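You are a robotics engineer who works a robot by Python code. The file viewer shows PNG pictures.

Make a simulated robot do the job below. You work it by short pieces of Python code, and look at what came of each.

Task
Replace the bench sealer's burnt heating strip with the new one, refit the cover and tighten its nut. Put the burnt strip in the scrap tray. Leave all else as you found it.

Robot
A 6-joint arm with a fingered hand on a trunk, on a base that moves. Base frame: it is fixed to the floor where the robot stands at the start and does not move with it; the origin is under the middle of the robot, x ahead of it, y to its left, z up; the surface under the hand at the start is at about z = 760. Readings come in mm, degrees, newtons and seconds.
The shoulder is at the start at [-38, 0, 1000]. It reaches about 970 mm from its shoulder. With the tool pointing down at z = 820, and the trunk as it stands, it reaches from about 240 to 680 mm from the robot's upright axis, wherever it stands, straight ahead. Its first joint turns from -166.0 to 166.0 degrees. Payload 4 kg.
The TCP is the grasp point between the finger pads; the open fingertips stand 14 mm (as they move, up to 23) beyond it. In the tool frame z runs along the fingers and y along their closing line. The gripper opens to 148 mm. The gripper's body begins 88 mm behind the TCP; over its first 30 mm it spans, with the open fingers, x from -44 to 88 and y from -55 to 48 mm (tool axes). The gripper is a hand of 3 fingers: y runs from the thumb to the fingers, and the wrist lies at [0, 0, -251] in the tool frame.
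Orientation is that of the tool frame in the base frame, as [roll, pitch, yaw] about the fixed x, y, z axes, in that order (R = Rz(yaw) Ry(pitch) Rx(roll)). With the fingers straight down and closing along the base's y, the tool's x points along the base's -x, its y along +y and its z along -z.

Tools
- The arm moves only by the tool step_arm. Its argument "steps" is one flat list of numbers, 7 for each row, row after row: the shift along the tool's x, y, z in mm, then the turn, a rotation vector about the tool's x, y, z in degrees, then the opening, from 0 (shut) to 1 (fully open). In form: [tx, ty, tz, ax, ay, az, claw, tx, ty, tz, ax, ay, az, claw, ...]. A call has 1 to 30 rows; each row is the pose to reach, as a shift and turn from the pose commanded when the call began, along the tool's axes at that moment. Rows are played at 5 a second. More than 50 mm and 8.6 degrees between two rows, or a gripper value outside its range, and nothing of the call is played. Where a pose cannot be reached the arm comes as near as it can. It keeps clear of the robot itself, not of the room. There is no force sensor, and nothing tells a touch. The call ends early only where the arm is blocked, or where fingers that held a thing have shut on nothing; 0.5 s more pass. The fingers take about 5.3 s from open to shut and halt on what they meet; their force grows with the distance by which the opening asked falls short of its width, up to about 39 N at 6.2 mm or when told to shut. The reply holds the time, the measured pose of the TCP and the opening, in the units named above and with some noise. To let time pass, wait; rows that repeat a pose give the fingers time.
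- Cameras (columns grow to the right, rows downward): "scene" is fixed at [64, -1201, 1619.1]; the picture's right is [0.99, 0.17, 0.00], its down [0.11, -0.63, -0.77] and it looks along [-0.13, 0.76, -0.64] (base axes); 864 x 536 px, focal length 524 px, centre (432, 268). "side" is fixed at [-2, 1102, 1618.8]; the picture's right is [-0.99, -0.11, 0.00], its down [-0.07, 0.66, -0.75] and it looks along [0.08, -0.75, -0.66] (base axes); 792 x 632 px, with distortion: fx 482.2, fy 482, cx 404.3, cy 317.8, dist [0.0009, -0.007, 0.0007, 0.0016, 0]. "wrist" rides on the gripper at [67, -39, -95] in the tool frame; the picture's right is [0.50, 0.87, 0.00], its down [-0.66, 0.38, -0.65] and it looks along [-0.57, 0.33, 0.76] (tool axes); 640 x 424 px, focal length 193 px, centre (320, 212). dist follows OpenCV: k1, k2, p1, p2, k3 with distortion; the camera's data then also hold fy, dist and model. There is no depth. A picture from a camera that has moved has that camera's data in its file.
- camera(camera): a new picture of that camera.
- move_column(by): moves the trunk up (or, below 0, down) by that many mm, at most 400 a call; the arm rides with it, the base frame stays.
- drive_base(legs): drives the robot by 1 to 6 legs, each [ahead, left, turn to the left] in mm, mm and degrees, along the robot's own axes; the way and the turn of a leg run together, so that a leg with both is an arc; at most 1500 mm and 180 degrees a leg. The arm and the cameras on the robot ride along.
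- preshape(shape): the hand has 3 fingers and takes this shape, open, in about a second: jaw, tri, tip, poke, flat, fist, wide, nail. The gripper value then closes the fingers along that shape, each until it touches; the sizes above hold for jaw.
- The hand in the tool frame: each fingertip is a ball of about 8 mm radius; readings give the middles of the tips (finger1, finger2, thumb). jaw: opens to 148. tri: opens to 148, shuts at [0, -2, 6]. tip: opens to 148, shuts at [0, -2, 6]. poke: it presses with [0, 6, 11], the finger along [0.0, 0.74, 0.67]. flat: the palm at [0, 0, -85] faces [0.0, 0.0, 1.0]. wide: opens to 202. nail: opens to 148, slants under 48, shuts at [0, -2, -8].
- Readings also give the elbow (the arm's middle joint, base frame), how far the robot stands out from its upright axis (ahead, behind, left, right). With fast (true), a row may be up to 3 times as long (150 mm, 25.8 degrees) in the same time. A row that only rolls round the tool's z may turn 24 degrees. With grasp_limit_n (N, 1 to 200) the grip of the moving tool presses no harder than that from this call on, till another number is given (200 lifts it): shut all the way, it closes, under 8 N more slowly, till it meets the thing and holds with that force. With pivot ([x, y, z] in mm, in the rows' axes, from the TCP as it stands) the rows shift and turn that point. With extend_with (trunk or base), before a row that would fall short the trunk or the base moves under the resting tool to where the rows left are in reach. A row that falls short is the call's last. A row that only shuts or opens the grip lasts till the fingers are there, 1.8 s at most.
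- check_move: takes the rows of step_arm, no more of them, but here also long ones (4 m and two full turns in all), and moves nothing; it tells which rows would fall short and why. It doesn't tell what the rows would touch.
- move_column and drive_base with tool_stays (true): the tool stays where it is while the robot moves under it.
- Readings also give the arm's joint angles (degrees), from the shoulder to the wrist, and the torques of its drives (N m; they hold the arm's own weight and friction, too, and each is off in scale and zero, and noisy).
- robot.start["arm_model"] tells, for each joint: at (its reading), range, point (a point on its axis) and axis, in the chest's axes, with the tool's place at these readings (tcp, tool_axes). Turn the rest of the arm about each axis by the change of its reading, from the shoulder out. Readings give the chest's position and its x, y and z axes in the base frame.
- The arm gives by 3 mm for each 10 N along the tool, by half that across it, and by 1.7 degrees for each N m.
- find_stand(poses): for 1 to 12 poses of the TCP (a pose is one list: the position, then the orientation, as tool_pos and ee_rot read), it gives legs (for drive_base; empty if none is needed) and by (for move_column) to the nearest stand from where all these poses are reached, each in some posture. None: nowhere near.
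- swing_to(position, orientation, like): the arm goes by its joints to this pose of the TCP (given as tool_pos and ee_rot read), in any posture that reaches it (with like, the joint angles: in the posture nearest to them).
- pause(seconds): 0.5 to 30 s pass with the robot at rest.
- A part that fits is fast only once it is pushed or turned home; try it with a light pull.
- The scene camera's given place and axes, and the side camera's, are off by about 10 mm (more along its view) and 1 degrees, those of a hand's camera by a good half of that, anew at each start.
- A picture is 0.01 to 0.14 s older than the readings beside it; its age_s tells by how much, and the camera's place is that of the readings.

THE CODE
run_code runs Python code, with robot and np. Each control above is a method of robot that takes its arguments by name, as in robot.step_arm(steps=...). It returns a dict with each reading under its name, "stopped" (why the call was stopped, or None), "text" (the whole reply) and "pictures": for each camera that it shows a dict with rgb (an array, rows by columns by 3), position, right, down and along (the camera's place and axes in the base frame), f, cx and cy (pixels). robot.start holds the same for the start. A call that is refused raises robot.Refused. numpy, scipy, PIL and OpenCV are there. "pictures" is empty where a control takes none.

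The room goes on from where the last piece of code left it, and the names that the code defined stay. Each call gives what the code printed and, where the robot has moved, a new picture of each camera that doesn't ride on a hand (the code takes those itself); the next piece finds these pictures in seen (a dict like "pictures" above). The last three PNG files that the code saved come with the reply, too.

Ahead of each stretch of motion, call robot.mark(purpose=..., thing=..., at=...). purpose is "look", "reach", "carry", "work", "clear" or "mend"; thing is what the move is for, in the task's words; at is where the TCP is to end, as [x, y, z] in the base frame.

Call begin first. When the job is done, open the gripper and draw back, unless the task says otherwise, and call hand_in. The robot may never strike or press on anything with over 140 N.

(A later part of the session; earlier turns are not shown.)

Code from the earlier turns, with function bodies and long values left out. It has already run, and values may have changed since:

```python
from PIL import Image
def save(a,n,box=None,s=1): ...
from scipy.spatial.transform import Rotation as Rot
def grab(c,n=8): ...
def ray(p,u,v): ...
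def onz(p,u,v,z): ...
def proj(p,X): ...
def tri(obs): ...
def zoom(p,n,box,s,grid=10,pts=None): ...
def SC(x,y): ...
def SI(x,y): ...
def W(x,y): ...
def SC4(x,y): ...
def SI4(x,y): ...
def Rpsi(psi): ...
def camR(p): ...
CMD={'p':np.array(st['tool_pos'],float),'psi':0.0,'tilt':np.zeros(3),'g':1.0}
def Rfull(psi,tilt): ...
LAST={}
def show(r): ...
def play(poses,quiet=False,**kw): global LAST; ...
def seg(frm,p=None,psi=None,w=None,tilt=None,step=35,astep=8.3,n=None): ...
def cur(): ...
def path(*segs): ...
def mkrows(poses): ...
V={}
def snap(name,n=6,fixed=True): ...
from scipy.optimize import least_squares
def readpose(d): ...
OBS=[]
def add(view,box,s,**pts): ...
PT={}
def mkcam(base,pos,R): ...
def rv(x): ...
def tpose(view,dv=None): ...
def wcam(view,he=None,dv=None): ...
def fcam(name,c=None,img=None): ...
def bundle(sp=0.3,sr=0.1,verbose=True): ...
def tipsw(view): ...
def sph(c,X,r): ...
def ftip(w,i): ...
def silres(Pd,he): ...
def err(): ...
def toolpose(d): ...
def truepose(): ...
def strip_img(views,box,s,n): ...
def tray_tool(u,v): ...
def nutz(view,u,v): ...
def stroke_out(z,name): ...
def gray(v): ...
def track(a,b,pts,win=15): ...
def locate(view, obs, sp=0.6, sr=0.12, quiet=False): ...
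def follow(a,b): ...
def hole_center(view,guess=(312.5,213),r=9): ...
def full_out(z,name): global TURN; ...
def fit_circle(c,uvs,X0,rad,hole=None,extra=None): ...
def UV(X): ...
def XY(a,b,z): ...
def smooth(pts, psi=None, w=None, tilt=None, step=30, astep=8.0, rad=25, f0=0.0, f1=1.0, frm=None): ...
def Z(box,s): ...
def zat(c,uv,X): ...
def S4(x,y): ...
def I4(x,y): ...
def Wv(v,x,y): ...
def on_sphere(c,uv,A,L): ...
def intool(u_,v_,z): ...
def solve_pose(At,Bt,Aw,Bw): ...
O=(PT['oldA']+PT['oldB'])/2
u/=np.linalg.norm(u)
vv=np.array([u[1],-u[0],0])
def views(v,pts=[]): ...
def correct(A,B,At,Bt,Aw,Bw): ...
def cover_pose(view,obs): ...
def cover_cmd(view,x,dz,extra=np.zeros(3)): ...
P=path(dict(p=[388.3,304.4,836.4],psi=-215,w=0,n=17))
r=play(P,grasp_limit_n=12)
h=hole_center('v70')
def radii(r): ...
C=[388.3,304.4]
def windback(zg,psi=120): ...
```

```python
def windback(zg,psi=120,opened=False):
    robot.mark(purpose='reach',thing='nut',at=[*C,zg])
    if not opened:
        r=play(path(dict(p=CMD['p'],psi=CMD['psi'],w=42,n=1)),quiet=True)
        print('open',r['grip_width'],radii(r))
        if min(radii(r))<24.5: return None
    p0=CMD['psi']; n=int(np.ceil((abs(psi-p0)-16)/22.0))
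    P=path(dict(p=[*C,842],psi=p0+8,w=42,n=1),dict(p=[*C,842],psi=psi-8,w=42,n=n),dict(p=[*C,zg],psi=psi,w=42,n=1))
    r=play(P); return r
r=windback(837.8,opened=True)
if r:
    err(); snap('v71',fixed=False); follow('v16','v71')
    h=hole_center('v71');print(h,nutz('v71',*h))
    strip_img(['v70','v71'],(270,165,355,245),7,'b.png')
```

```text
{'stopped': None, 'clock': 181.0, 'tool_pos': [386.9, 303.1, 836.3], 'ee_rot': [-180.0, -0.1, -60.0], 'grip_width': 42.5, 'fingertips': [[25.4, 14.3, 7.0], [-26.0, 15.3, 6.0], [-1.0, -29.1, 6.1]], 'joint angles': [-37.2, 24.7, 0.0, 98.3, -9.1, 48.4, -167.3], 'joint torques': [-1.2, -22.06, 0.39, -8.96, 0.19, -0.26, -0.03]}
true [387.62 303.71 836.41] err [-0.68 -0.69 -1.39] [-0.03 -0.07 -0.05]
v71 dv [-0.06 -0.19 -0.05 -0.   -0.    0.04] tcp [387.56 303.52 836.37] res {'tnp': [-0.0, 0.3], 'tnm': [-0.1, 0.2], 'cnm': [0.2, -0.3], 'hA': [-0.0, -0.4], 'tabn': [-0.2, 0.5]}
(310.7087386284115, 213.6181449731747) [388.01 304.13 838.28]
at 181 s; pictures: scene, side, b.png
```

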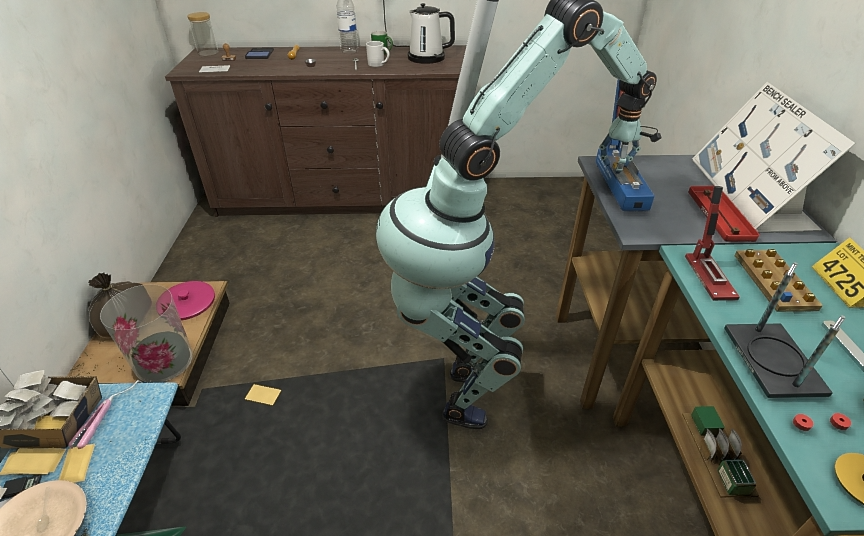

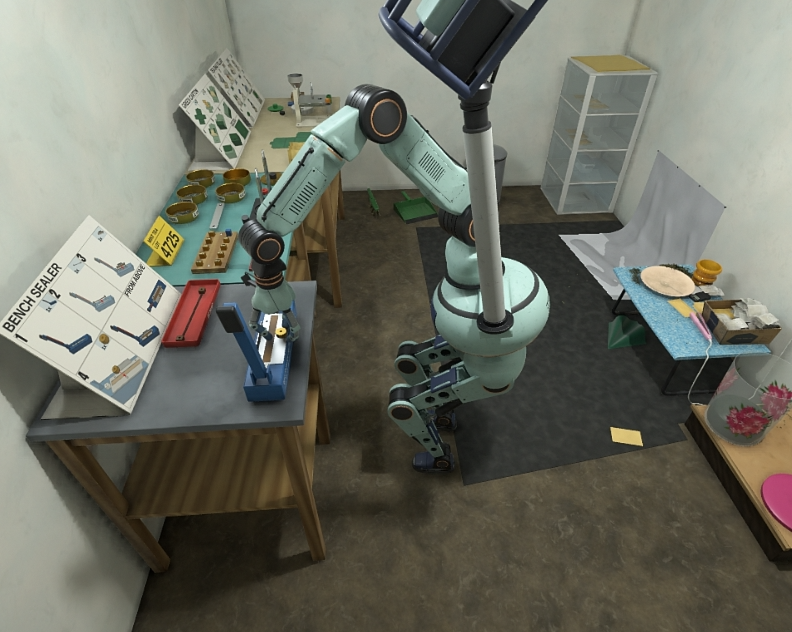

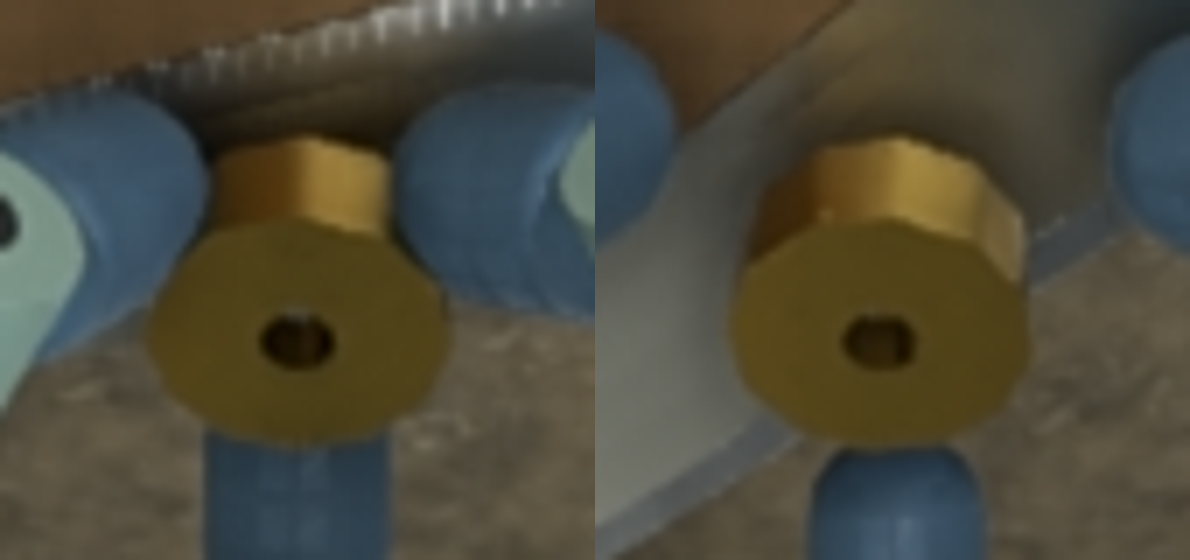

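```python
def stroke(z1,lim,psi=-215):
    robot.mark(purpose='work',thing='nut',at=[*C,z1])
    r=play(path(dict(p=CMD['p'],psi=CMD['psi'],w=0,n=1)),quiet=True,grasp_limit_n=lim)
    print('grip',r['grip_width'],radii(r))
    if r['stopped'] or not 18<r['grip_width']<27: return None
    n=int(np.ceil(abs(psi-CMD['psi'])/20))
    return play(path(dict(p=[*C,z1],psi=psi,w=0,n=n)))
r=stroke(836.8,20)
if r and not r['stopped']:
    err(); snap('v72',fixed=False)
    if abs(r['joint torques'][6])<0.2:
        r=windback(837.0)
        err(); snap('v73',fixed=False); follow('v16','v73')
        h=hole_center('v73');print(h,nutz('v73',*h))
        strip_img(['v72','v73'],(270,165,355,245),7,'b.png')
```

```text
grip 21.9 [17.5, 16.9, 17.8]
{'stopped': None, 'clock': 186.6, 'tool_pos': [388.1, 304.0, 836.1], 'ee_rot': [-179.9, 0.0, -35.0], 'grip_width': 21.9, 'fingertips': [[15.2, 7.0, 4.6], [-15.3, 8.2, 4.9], [-0.2, -17.8, 4.6]], 'joint angles': [-37.2, 24.8, 0.0, 98.3, -9.1, 48.2, 167.8], 'joint torques': [-1.89, -25.48, -0.65, -9.86, 0.47, -0.94, -0.07]}
true [388.09 303.64 835.23] err [-0.21 -0.76 -1.57] [ 0.08 -0.04  0.01]
open 42.9 [29.1, 29.7, 29.3]
{'stopped': None, 'clock': 191.6, 'tool_pos': [387.6, 303.2, 836.8], 'ee_rot': [179.7, 0.0, -59.6], 'grip_width': 42.9, 'fingertips': [[24.7, 15.3, 6.4], [-25.7, 14.8, 5.8], [0.3, -29.3, 6.3]], 'joint angles': [-37.2, 24.8, 0.0, 98.0, -9.1, 48.8, -167.7], 'joint torques': [-1.68, -22.32, -0.05, -8.23, -0.02, -0.28, -0.03]}
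true [388.   303.09 836.07] err [-0.3  -1.31 -0.93] [-0.14  0.22  0.36]
v73 dv [-0.28  0.27  0.18 -0.01 -0.01 -0.  ] tcp [387.72 303.36 836.24] res {'tnp': [-0.1, -0.1], 'tnm': [0.1, 0.6], 'cnm': [-0.0, -0.1], 'hA': [0.0, -0.4], 'tabn': [-0.3, 0.7]}
(310.6394064413096, 212.94756454618047) [388.02 304.15 837.29]
at 192 s; pictures: scene, side, b.png
```

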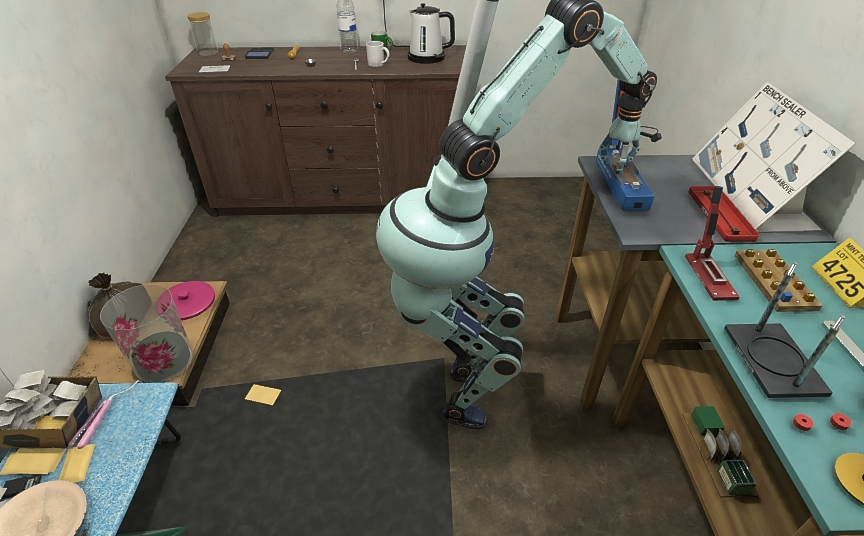

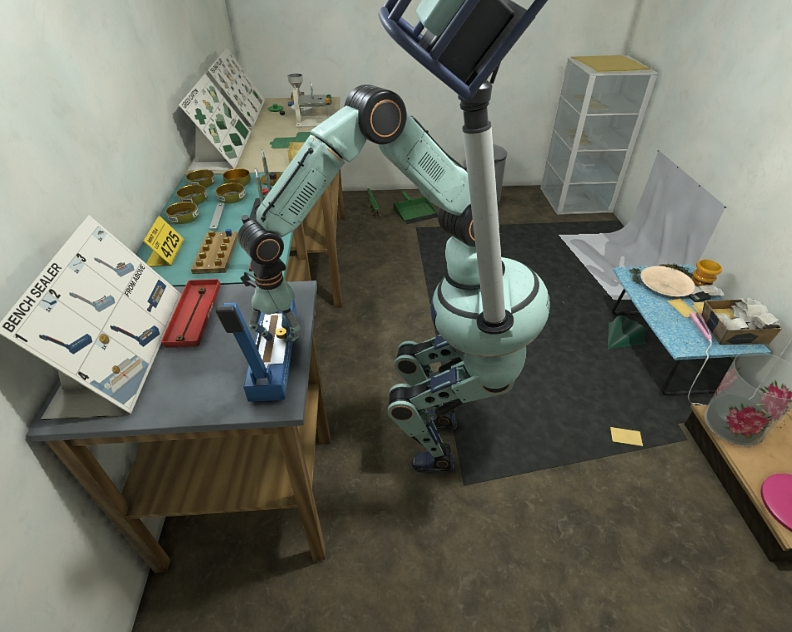

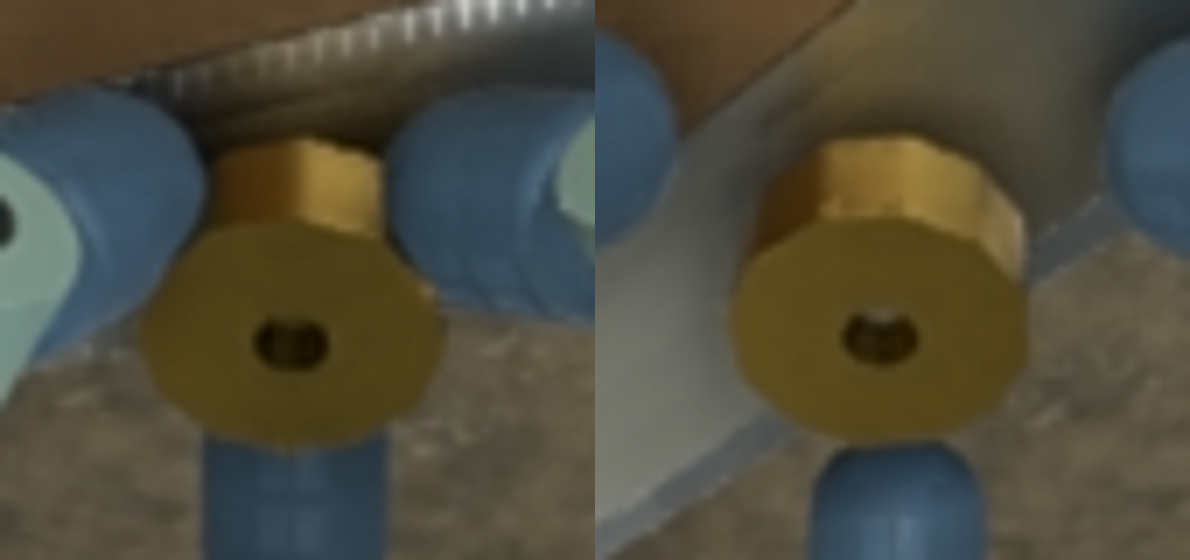

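```python
r=stroke(835.6,20)
if r and not r['stopped']:
    err(); snap('v74',fixed=False)
    if abs(r['joint torques'][6]+0.04)<0.12:
        r=windback(836.2)
        err(); snap('v75',fixed=False); follow('v16','v75')
        h=hole_center('v75');print(h,nutz('v75',*h))
        strip_img(['v74','v75'],(270,165,355,245),7,'b.png')
```

```text
grip 22.7 [17.8, 18.1, 18.0]
{'stopped': None, 'clock': 197.3, 'tool_pos': [387.7, 304.4, 835.2], 'ee_rot': [179.8, 0.1, -35.4], 'grip_width': 22.4, 'fingertips': [[14.5, 9.2, 4.9], [-15.2, 7.8, 6.4], [-0.9, -18.0, 5.0]], 'joint angles': [-37.2, 25.0, 0.0, 97.9, -9.2, 48.6, 168.3], 'joint torques': [-1.97, -22.83, -0.3, -10.5, 0.4, -1.4, -0.01]}
true [387.39 304.51 834.85] err [-0.91  0.11 -0.75] [-0.13  0.14 -0.49]
open 43.1 [29.1, 29.6, 28.9]
{'stopped': None, 'clock': 202.3, 'tool_pos': [388.2, 304.9, 835.8], 'ee_rot': [180.0, 0.0, -59.7], 'grip_width': 42.5, 'fingertips': [[24.9, 15.1, 4.3], [-25.3, 14.7, 5.5], [-0.2, -28.9, 6.2]], 'joint angles': [-37.2, 24.9, 0.0, 98.0, -9.0, 48.4, -167.6], 'joint torques': [-1.02, -23.74, -0.51, -7.67, 0.04, -0.36, 0.03]}
true [388.46 304.94 835.57] err [ 0.16  0.54 -0.63] [0.01 0.01 0.29]
v75 dv [-0.31  0.09  0.   -0.   -0.    0.01] tcp [388.14 305.02 835.57] res {'tnp': [-0.1, 0.1], 'tnm': [-0.0, 0.2], 'cnm': [0.1, -0.1], 'hA': [0.0, -0.5], 'tabn': [0.0, 0.7]}
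(313.4541730670763, 212.36193249701313) [388.01 304.14 836.6 ]
at 202 s; pictures: scene, side, b.png
```

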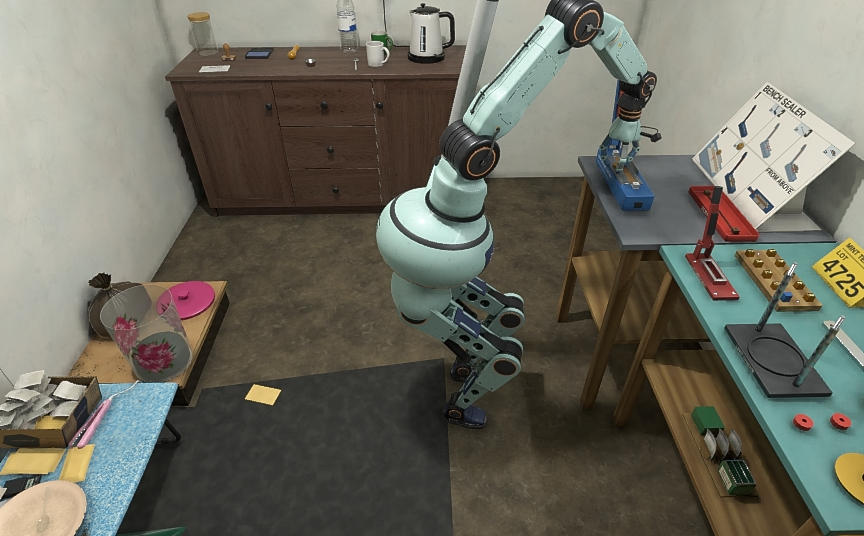

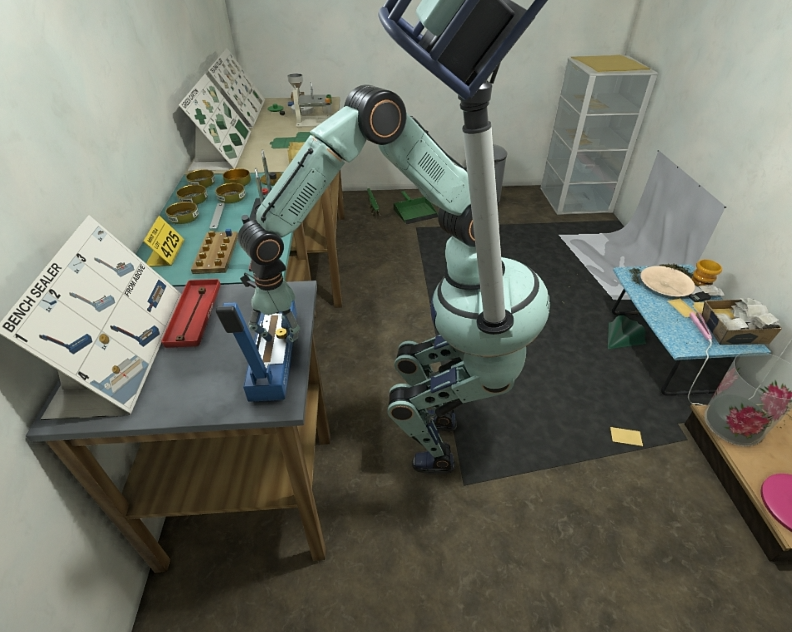

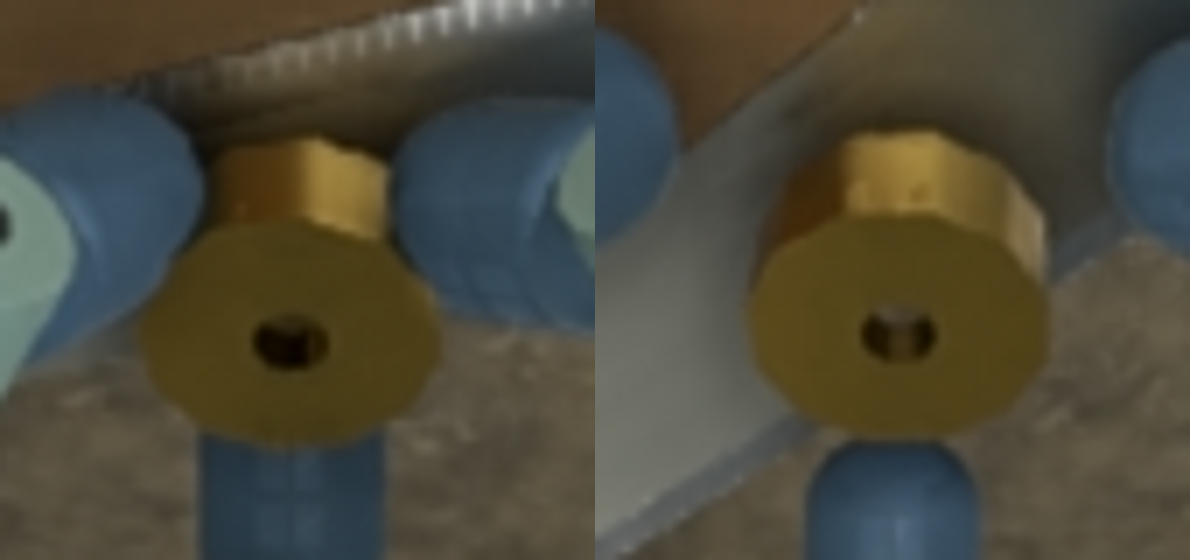

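```python
r=stroke(835.5,200,psi=-60)
def twist(r):
    t=np.array(r['fingertips'])[:,:2]; a=np.degrees(np.arctan2(t[:,1],t[:,0])); return (a-np.array([30,150,-90])).round(1)
if r:
    err(); print(twist(r)); snap('v76',fixed=False)
    strip_img(['v75','v76'],(270,165,355,245),7,'b.png')
```

```text
grip 21.6 [17.3, 17.6, 15.8]
{'stopped': None, 'clock': 206.4, 'tool_pos': [387.4, 302.9, 834.1], 'ee_rot': [180.0, 0.0, 120.1], 'grip_width': 21.2, 'fingertips': [[13.9, 10.2, 4.0], [-15.9, 5.9, 5.0], [0.2, -15.8, 4.4]], 'joint angles': [-37.2, 24.8, 0.0, 98.4, -9.1, 48.1, 12.7], 'joint torques': [-1.87, -23.8, 0.02, -9.83, 0.19, -0.48, -0.08]}
true [386.89 303.21 834.56] err [-1.41 -1.19 -0.94] [0.08 0.08 0.1 ]
[6.3 9.6 0.7]
at 206 s; pictures: scene, side, b.png
```

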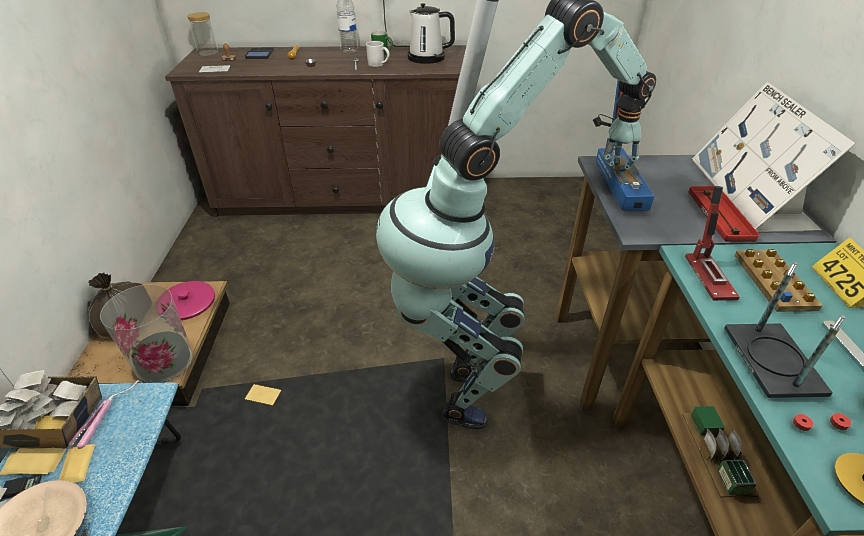

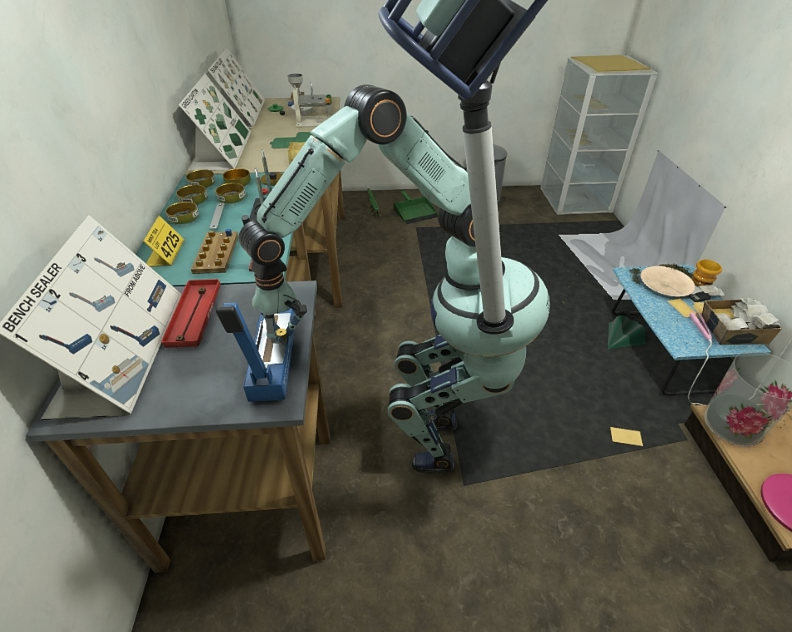

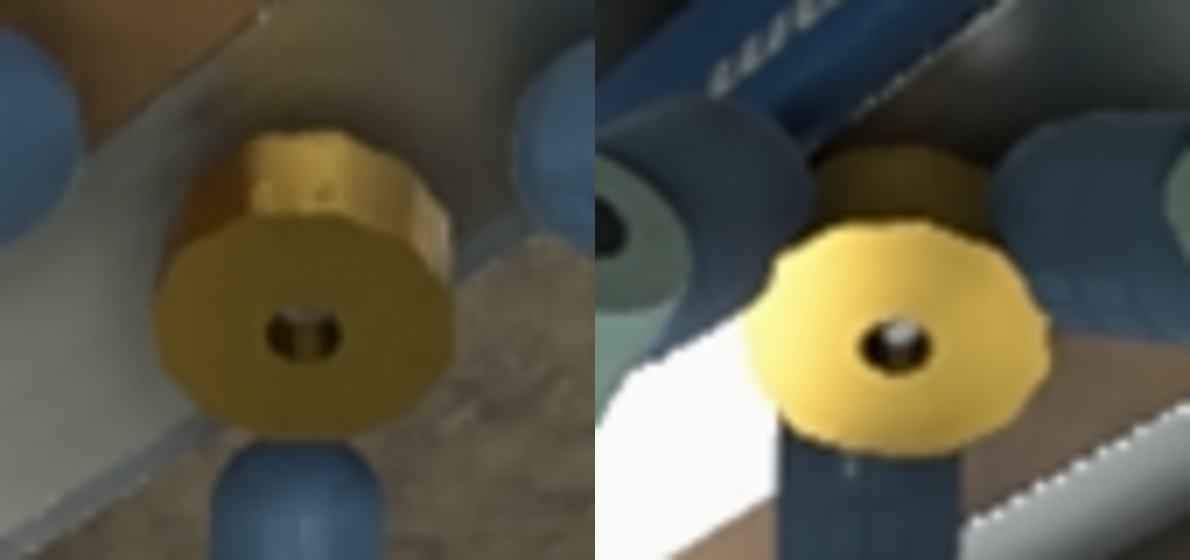

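```python
for ps,z,nm in ((-140,835.3,'v77'),(-215,835.1,'v78')):
    r=play(path(dict(p=[*C,z],psi=ps,w=0,n=4)))
    err(); print(twist(r)); snap(nm,fixed=False)
    if r['stopped'] or abs(r['joint torques'][6]+0.04)>0.15: break
strip_img(['v76',nm],(270,165,355,245),7,'b.png')
```

```text
{'stopped': None, 'clock': 207.7, 'tool_pos': [391.5, 307.1, 834.3], 'ee_rot': [-179.9, -0.2, 40.1], 'grip_width': 11.7, 'fingertips': [[-5.8, 20.6, -2.3], [-9.5, -15.6, -3.6], [-0.1, -6.3, 0.8]], 'joint angles': [-37.2, 25.2, 0.0, 97.5, -8.9, 48.3, 92.4], 'joint torques': [-1.08, -22.57, -0.37, -2.74, 0.55, 4.19, 0.02]}
true [391.31 307.33 834.25] err [ 3.01  2.93 -1.05] [ 0.3  -0.06  0.05]
[  75.7 -271.3   -0.9]
STOPPED clock: 209.6
tool_pos: [389.3, 298.6, 839.0]
ee_rot: [179.9, 0.0, -34.2]
grip_width: 0.8
shape: jaw
fingertips: [[-8.8, 14.7, -2.3], [-6.0, -11.2, -0.6], [-0.5, 5.8, -5.8]]
joint angles: [-36.7, 24.4, 0.0, 98.3, -9.1, 48.7, 166.4]
joint torques: [-2.77, -20.91, -0.04, -9.79, 0.97, -1.58, 0.0]
elbow: [174.9, 110.7, 1289.9]
joints allow a turn about the tool's z of: [0.0, -340.0]
trunk travel left (down, up): [-150.0, 167.0]
robot x, y, heading: [-0.9, -1.4, -0.0]
stands out: [498.0, 316.0, 357.0, 260.0]
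chest position: [-67.4, -0.4, 1006.3]
chest axes: [[0.9806, 0.0007, -0.1959], [-0.0006, 1.0, 0.0007], [0.1959, -0.0006, 0.9806]]
stopped in row 4: the held thing left the tool; the commanded pose is now the measured one
true [389.47 298.81 838.75] err [ 1.17 -5.59  3.65] [-0.08  0.03  0.78]
[  90.9 -268.2  184.9]
at 210 s; pictures: scene, side, b.png
```

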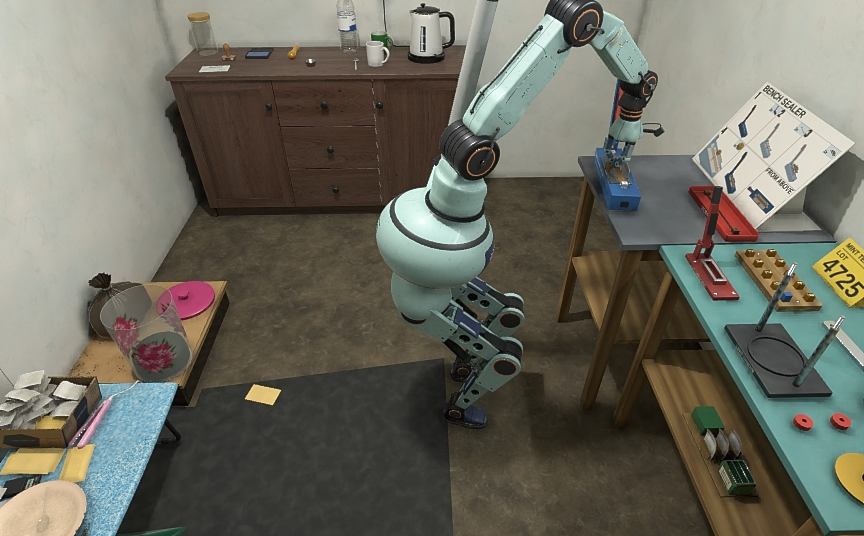

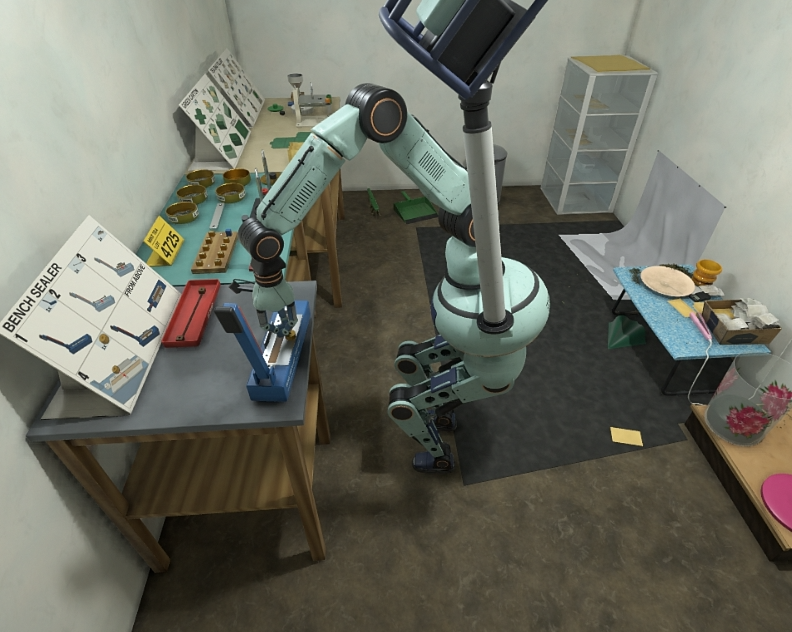

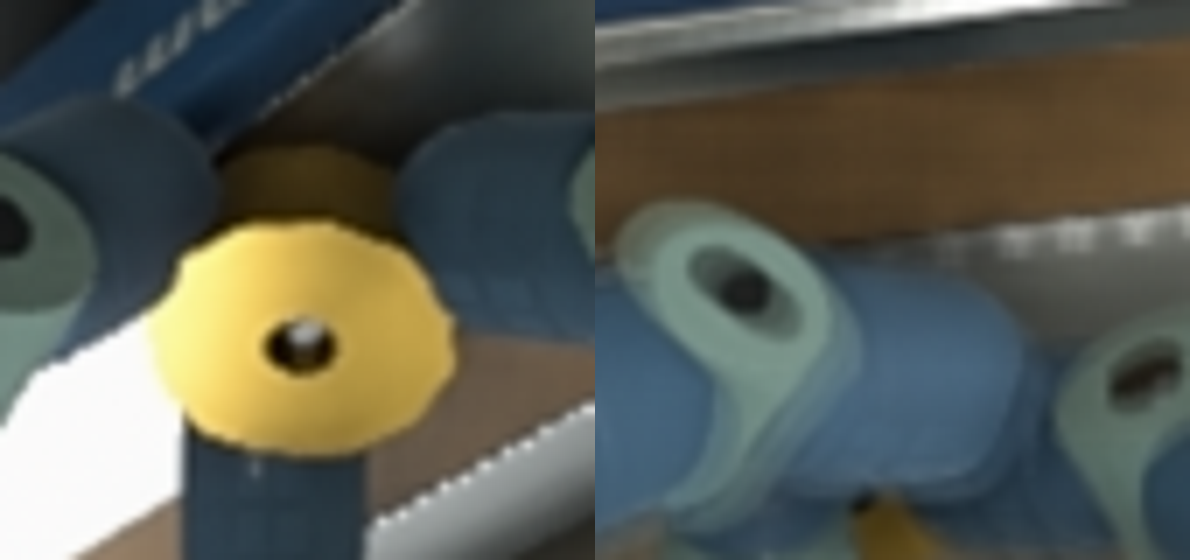

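```python
snap('v79')
Image.fromarray(V['v79']['wrist']['rgb']).resize((1280,848),Image.BICUBIC).save('a.png')
Image.fromarray(V['v77']['wrist']['rgb']).resize((1280,848),Image.BICUBIC).save('c.png')
a=Image.fromarray(V['v79']['scene']['rgb']).crop((570,110,690,230)).resize((720,720),Image.BICUBIC)
b=Image.fromarray(V['v79']['side']['rgb']).crop((205,280,335,410)).resize((720,720),Image.BICUBIC)
Image.fromarray(np.hstack([np.array(a),np.array(b)])).save('b.png')
c=robot.camera(camera='wrist')
print({k:v for k,v in c.items() if k not in('pictures',)})
print(CMD)
print(PT)
```

```text
{'stopped': None, 'text': 'taken', 'taken': ''}
{'p': array([388.3, 304.4, 835.1]), 'psi': np.float64(-215.0), 'tilt': array([0., 0., 0.]), 'g': np.float64(0.0)}
{'bfm': array([346.41, 447.21, 813.8 ]), 'bfp': array([427.05, 461.68, 814.46]), 'bnm': array([403.35, 156.17, 814.99]), 'bnp': array([481.49, 171.3 , 815.22]), 'card2': array([ 896.19,  139.59, 1027.28]), 'card3': array([672.72, 523.79, 765.4 ]), 'cnm': array([393.03, 215.23, 818.84]), 'cnp': array([456.49, 228.11, 819.58]), 'newA': array([538.51,  75.28, 772.1 ]), 'newB': array([500.29, 271.63, 771.35]), 'nut': array([387.99, 304.1 , 835.54]), 'oldA': array([433.35, 210.74, 827.68]), 'tabc': array([388.76,  -4.22, 759.45]), 'tabf': array([431.  , 352.84, 837.39]), 'tabn': array([446.01, 274.89, 837.33]), 'tfar': array([293.04, 492.29, 757.93]), 'tfm': array([390.01, 387.94, 819.09]), 'tfp': array([407.81, 391.46, 819.22]), 'tnm': array([421.25, 226.71, 819.28]), 'tnp': array([438.97, 230.2 , 819.16]), 'oldB': array([395.52, 407.76, 827.43]), 'cfp': array([423.12, 400.47, 819.01]), 'hA': array([442.72, 253.29, 819.26]), 'hB': array([419.92, 371.55, 819.4 ]), 'nutT': array([447.47,  79.93, 776.7 ]), 'pfm': array([385.57, 416.3 , 815.38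]), 'pnm': array([426.9 , 199.47, 816.19]), 'pnp': array([443.1 , 202.43, 815.98]), 'pinAb': array([433.34, 210.75, 816.3 ]), 'pinBb': array([395.53, 407.76, 816.1 ]), 'hAt': array([442.72, 253.29, 822.7 ]), 'hS': array([387.99, 304.1 , 819.3 ]), 'stud': array([387.99, 304.1 , 832.9 ]), 'hBt': array([419.92, 371.55, 822.7 ])}
at 210 s; pictures: a.png, c.png, b.png
```

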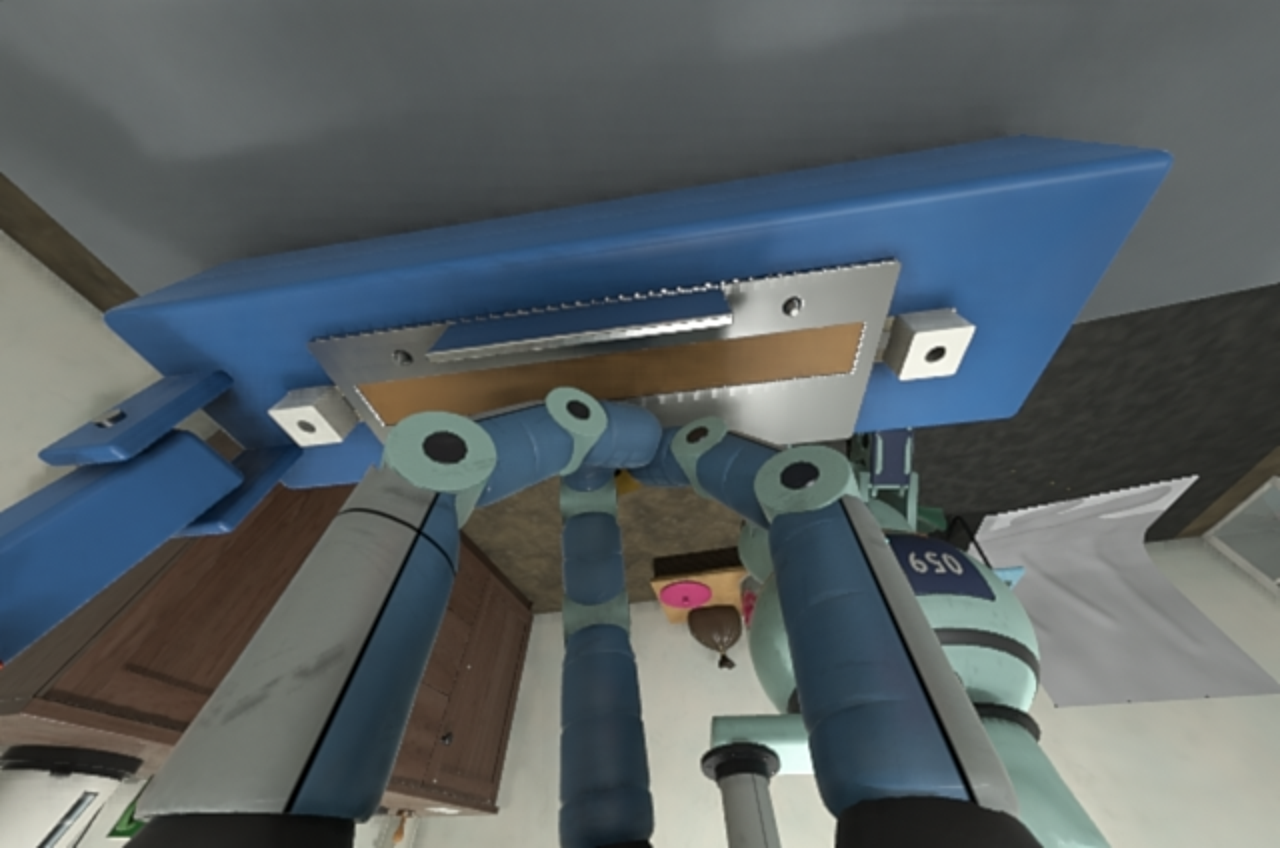

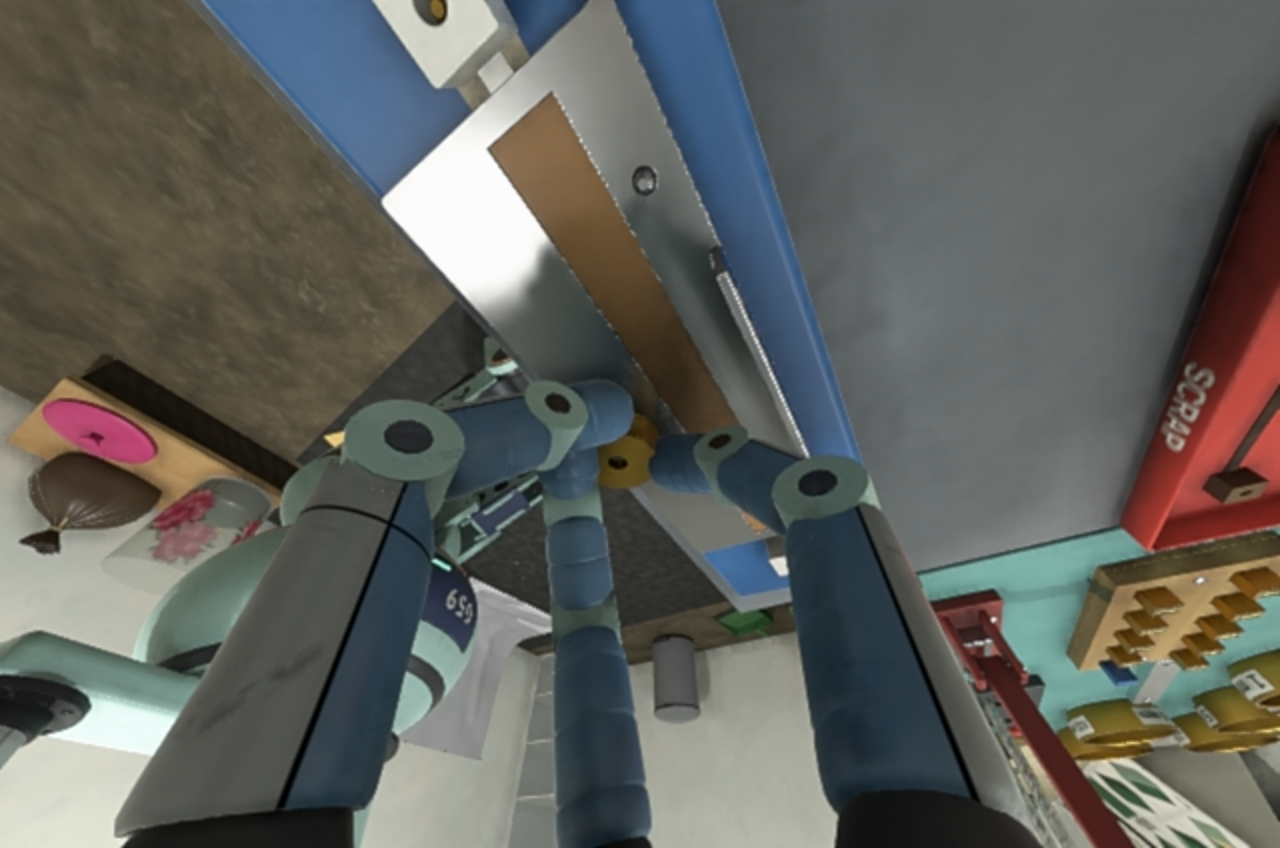

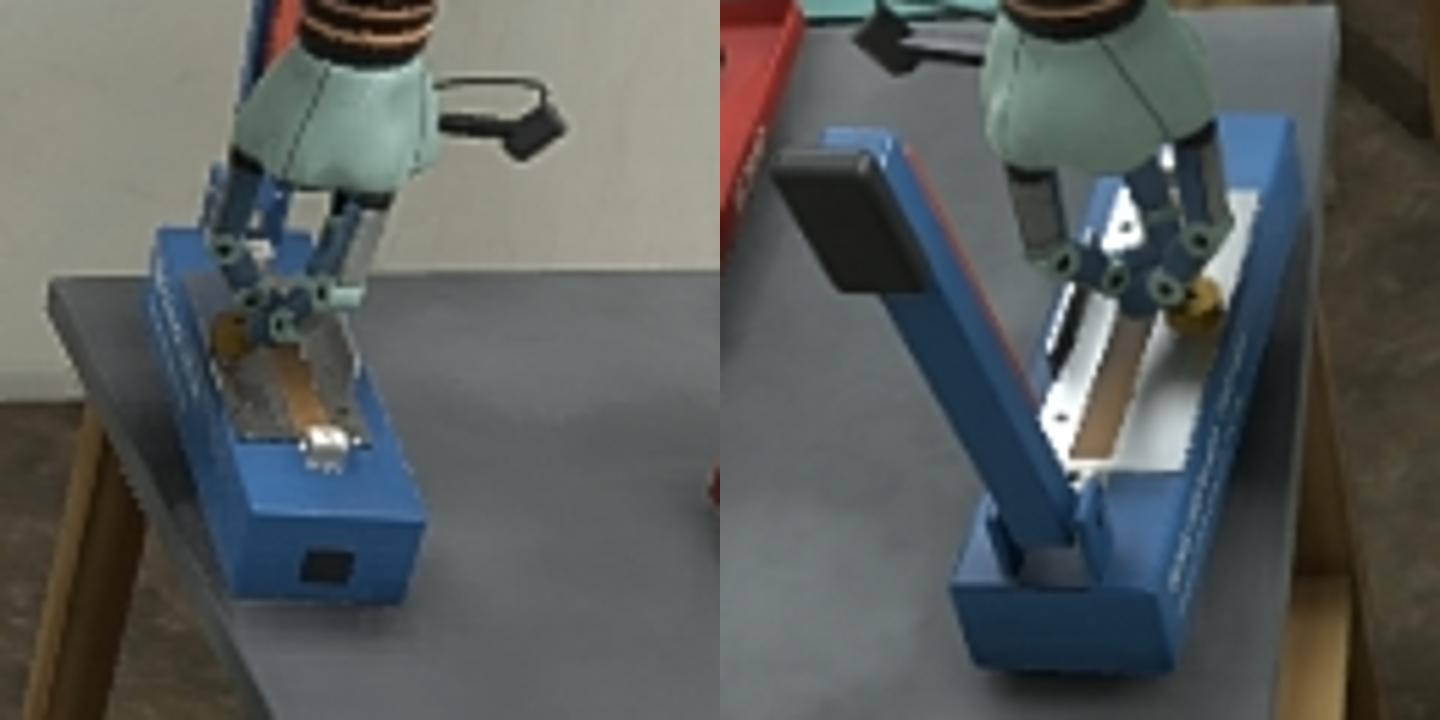

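```python
PT0={k:v.copy() for k,v in PT.items()}
O0=np.array(O,float).copy(); u0=np.array(u,float).copy(); vv0=np.array(vv,float).copy()
print(O0,u0,vv0)
def moved(X,s):
    X=np.atleast_2d(X).astype(float).copy(); c,sn=np.cos(np.radians(s[2])),np.sin(np.radians(s[2]))
    d=X[:,:2]-O0[:2]; X[:,:2]=O0[:2]+s[:2]+d@np.array([[c,sn],[-sn,c]]); return X
def fit_sealer(view,obs,s0=(0,0,0),withz=True):
    X=np.array([PT0[o[0]] for o in obs]); uv=np.array([o[1:] for o in obs])
    def f(s):
        Y=moved(X,s[:3]); Y[:,2]+=s[3]
        return np.concatenate([(proj(wcam(view,dv=np.zeros(6)),Y)-uv).ravel(),[s[3]*0.5]])
    s=least_squares(f,np.array([*s0,0.]),loss='soft_l1')
    print('sealer',s.x.round(2),dict(zip([o[0] for o in obs],s.fun[:-1].reshape(-1,2).round(1).tolist())))
    return s.x[:3]
ob79=[('cnp',449.5,130),('cnm',425.5,219),('bnm',507,208.5),('oldA',467.5,176.5),('oldB',153,213.5),('tnp',433,161),('tnm',426.5,187),('hA',396.5,153),('hB',201,178.5),('cfp',155,170.5),('tfp',177.5,193),('tfm',192.5,213)]
S=fit_sealer('v79',ob79,(-20,0,-9))
for k in ('nut','bnm','bnp','bfm','bfp','tabn','tabf'): print(k,PT0[k],moved(PT0[k],S)[0].round(1))
p,R=truepose(); print(p,Rot.from_matrix(R).as_euler('xyz',degrees=True))
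print([ (p+R@np.array(t)).round(1) for t in LAST['fingertips']])
zoom(V['v79']['wrist'],'a.png',(120,100,520,280),3.5,grid=20,pts=proj(wcam('v79'),moved(np.array([PT0[k] for k in ('nut','cnp','cnm','bnm','oldA','oldB','tnp','tnm','hA','hB','cfp','tfp','tabn','tabf')]),S)))
```

```text
[414.43 309.25 827.55] [-0.19  0.98  0.  ] [0.98 0.19 0.  ]
sealer [-21.61  -1.87  -6.35  -0.36] {'cnp': [1.3, 0.9], 'cnm': [0.1, -0.5], 'bnm': [0.1, -0.7], 'oldA': [0.1, 1.5], 'oldB': [0.7, -0.1], 'tnp': [-0.5, -0.1], 'tnm': [-0.3, -0.6], 'hA': [-0.3, -0.0], 'hB': [0.2, -0.2], 'cfp': [-2.9, 0.9], 'tfp': [-0.1, -0.4], 'tfm': [0.3, -0.3]}
nut [387.99 304.1  835.54] [366.  305.2 835.5]
bnm [403.35 156.17 814.99] [364.9 156.5 815. ]
bnp [481.49 171.3  815.22] [444.2 162.9 815.2]
bfm [346.41 447.21 813.8 ] [340.5 452.  813.8]
bfp [427.05 461.68 814.46] [422.2 457.5 814.5]
tabn [446.01 274.89 837.33] [420.4 269.7 837.3]
tabf [431.   352.84 837.39] [414.1 348.9 837.4]
[389.98 298.86 838.62] [179.96  -0.07 -34.28]
[array([374.4, 291.7, 840.9]), array([391.3, 311.5, 839.2]), array([386.3, 294.4, 844.4])]
at 210 s; pictures: a.png
```

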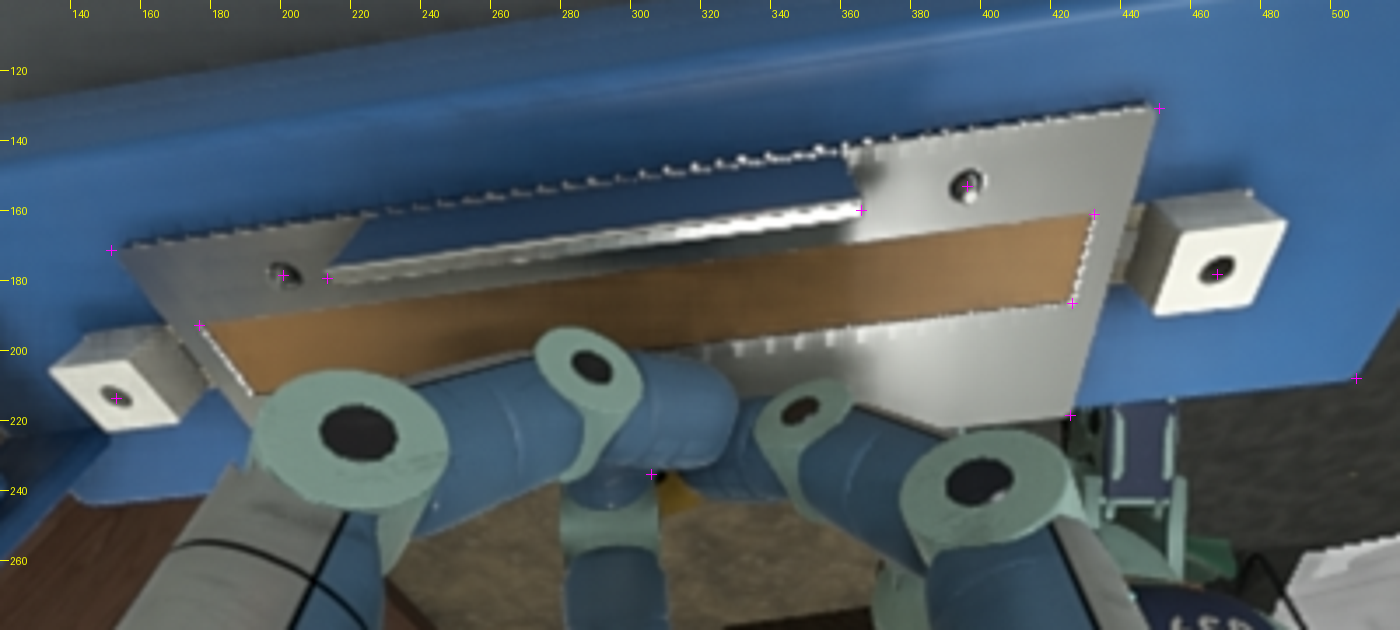

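```python
ps=[truepose() for i in range(10)]
pm=np.mean([q[0] for q in ps],0); print(pm)
CMD.update(p=np.array([389.5,298.7,838.9]),psi=-214.25,tilt=np.zeros(3),g=0.0)
N=moved(PT0['nut'],S)[0]; C=[N[0]+0.3,N[1]+0.3]
robot.mark(purpose='mend',thing='nut',at=[*C,852])
P=path(dict(p=[390.5,298.7,860],psi=-206.25,w=5,n=2),dict(p=[*C,862],psi=-174.25,w=42,n=4),dict(p=[*C,862],psi=97.65,w=42,n=13),dict(p=[*C,852],psi=113.65,w=42,n=2))
print(robot.check_move(steps=mkrows(P))['text'][:300])
r=play(P); err(); snap('v80')
Image.fromarray(V['v80']['wrist']['rgb']).resize((1280,848),Image.BICUBIC).save('a.png')
print(radii(r),twist(r))
```

```text
[389.98 298.86 838.62]
every row is in reach
fingertips at the last pose, as now bent (base frame): [[352.0, 307.0, 852.0], [371.0, 318.0, 849.0], [363.0, 305.0, 854.0]]
{'stopped': None, 'clock': 214.4, 'tool_pos': [366.4, 307.0, 848.8], 'ee_rot': [-179.9, 0.0, -66.1], 'grip_width': 41.7, 'fingertips': [[24.3, 14.7, 6.1], [-24.6, 13.5, 5.9], [0.2, -29.8, 6.4]], 'joint angles': [-39.2, 22.0, 0.0, 101.0, -9.7, 48.5, -158.7], 'joint torques': [-1.92, -21.85, -0.3, -8.28, -0.08, -0.25, -0.01]}
true [367.26 306.98 848.88] err [ 0.98  1.49 -3.12] [-0.06 -0.1   0.19]
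[28.4, 28.1, 29.8] [1.2 1.2 0.4]
at 214 s; pictures: scene, side, a.png
```

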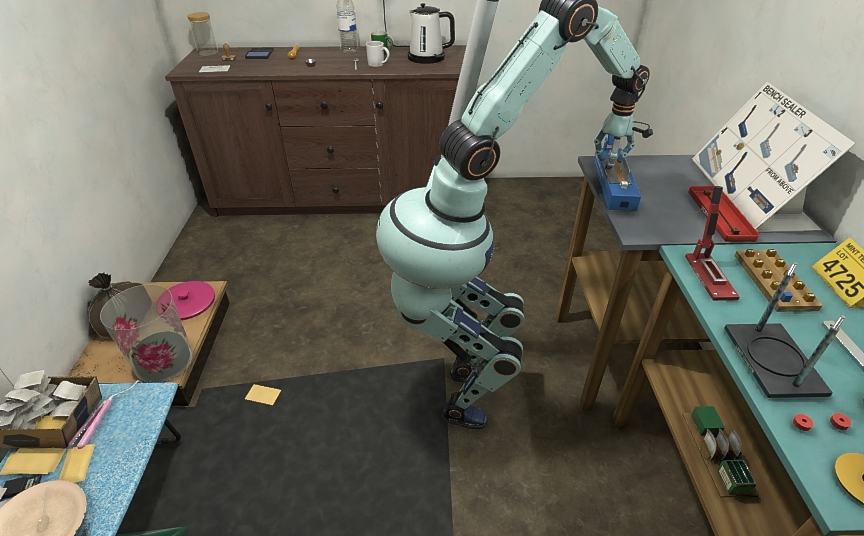

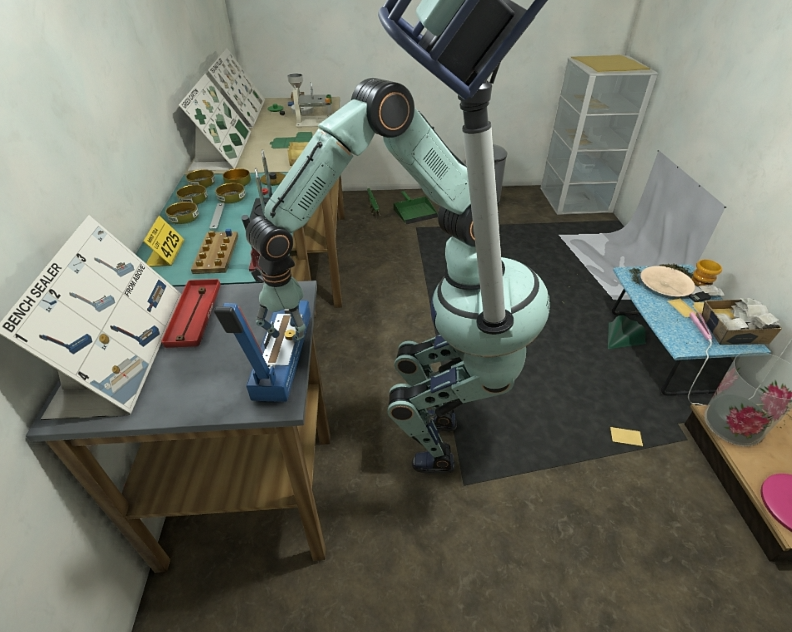

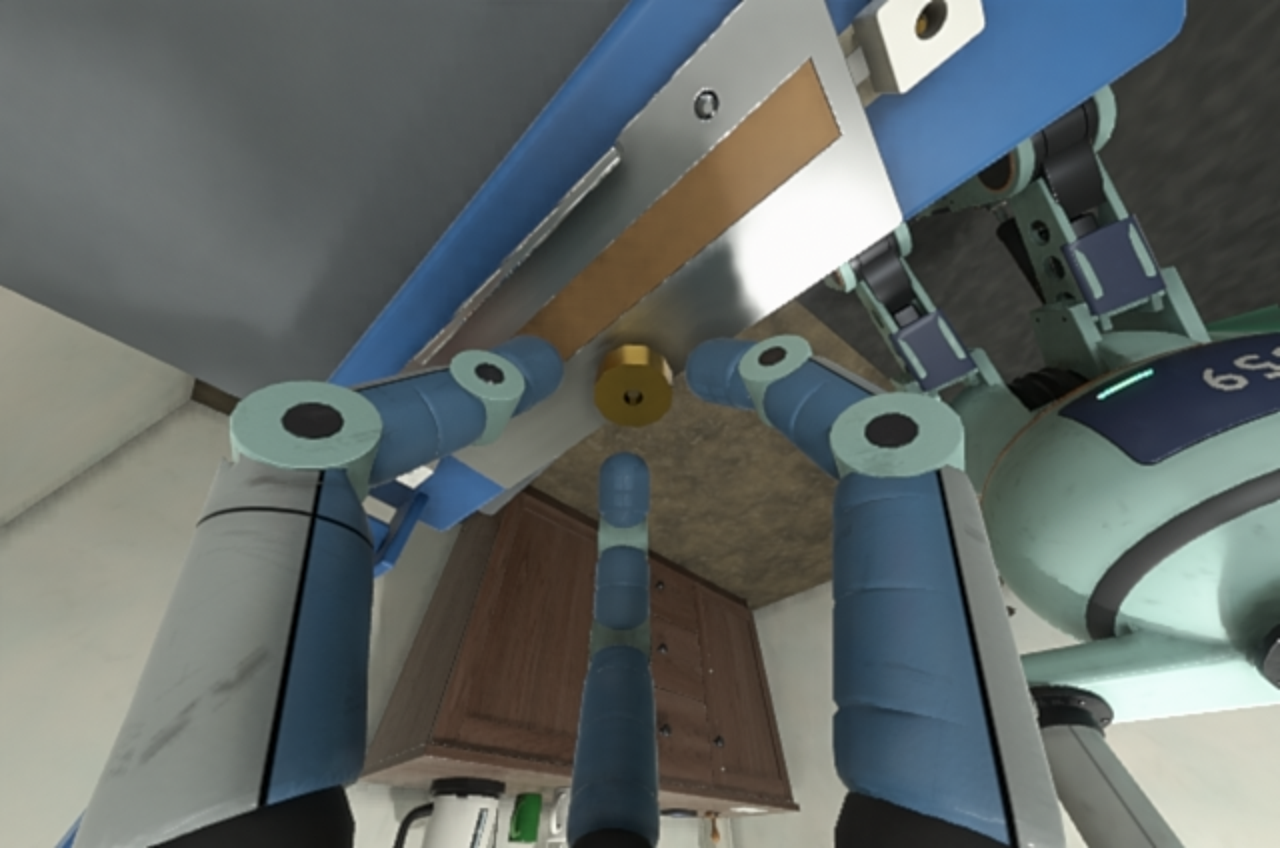

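```python
ob=[o for o in OBS if o[0]=='v16' and o[1] in PT]
def setS(S):
    for k in PT0:
        if k not in ('card2','card3','newA','newB','tabc','tfar','nutT'): PT[k]=moved(PT0[k],S)[0]
setS(S)
names=['tnp','tnm','cnm','hA','tabn','oldA','nut']
pp=proj(wcam('v80'),np.array([PT[k] for k in names])); print(dict(zip(names,pp.round(1).tolist())))
zoom(V['v80']['wrist'],'a.png',(280,0,500,220),5,grid=10,pts=pp)
```

```text
{'tnp': [405.4, 28.8], 'tnm': [421.3, 67.9], 'cnm': [452.2, 111.1], 'hA': [353.4, 52.1], 'tabn': [308.2, 76.2], 'oldA': [466.5, 11.3], 'nut': [316.2, 198.3]}
at 214 s; pictures: a.png
```

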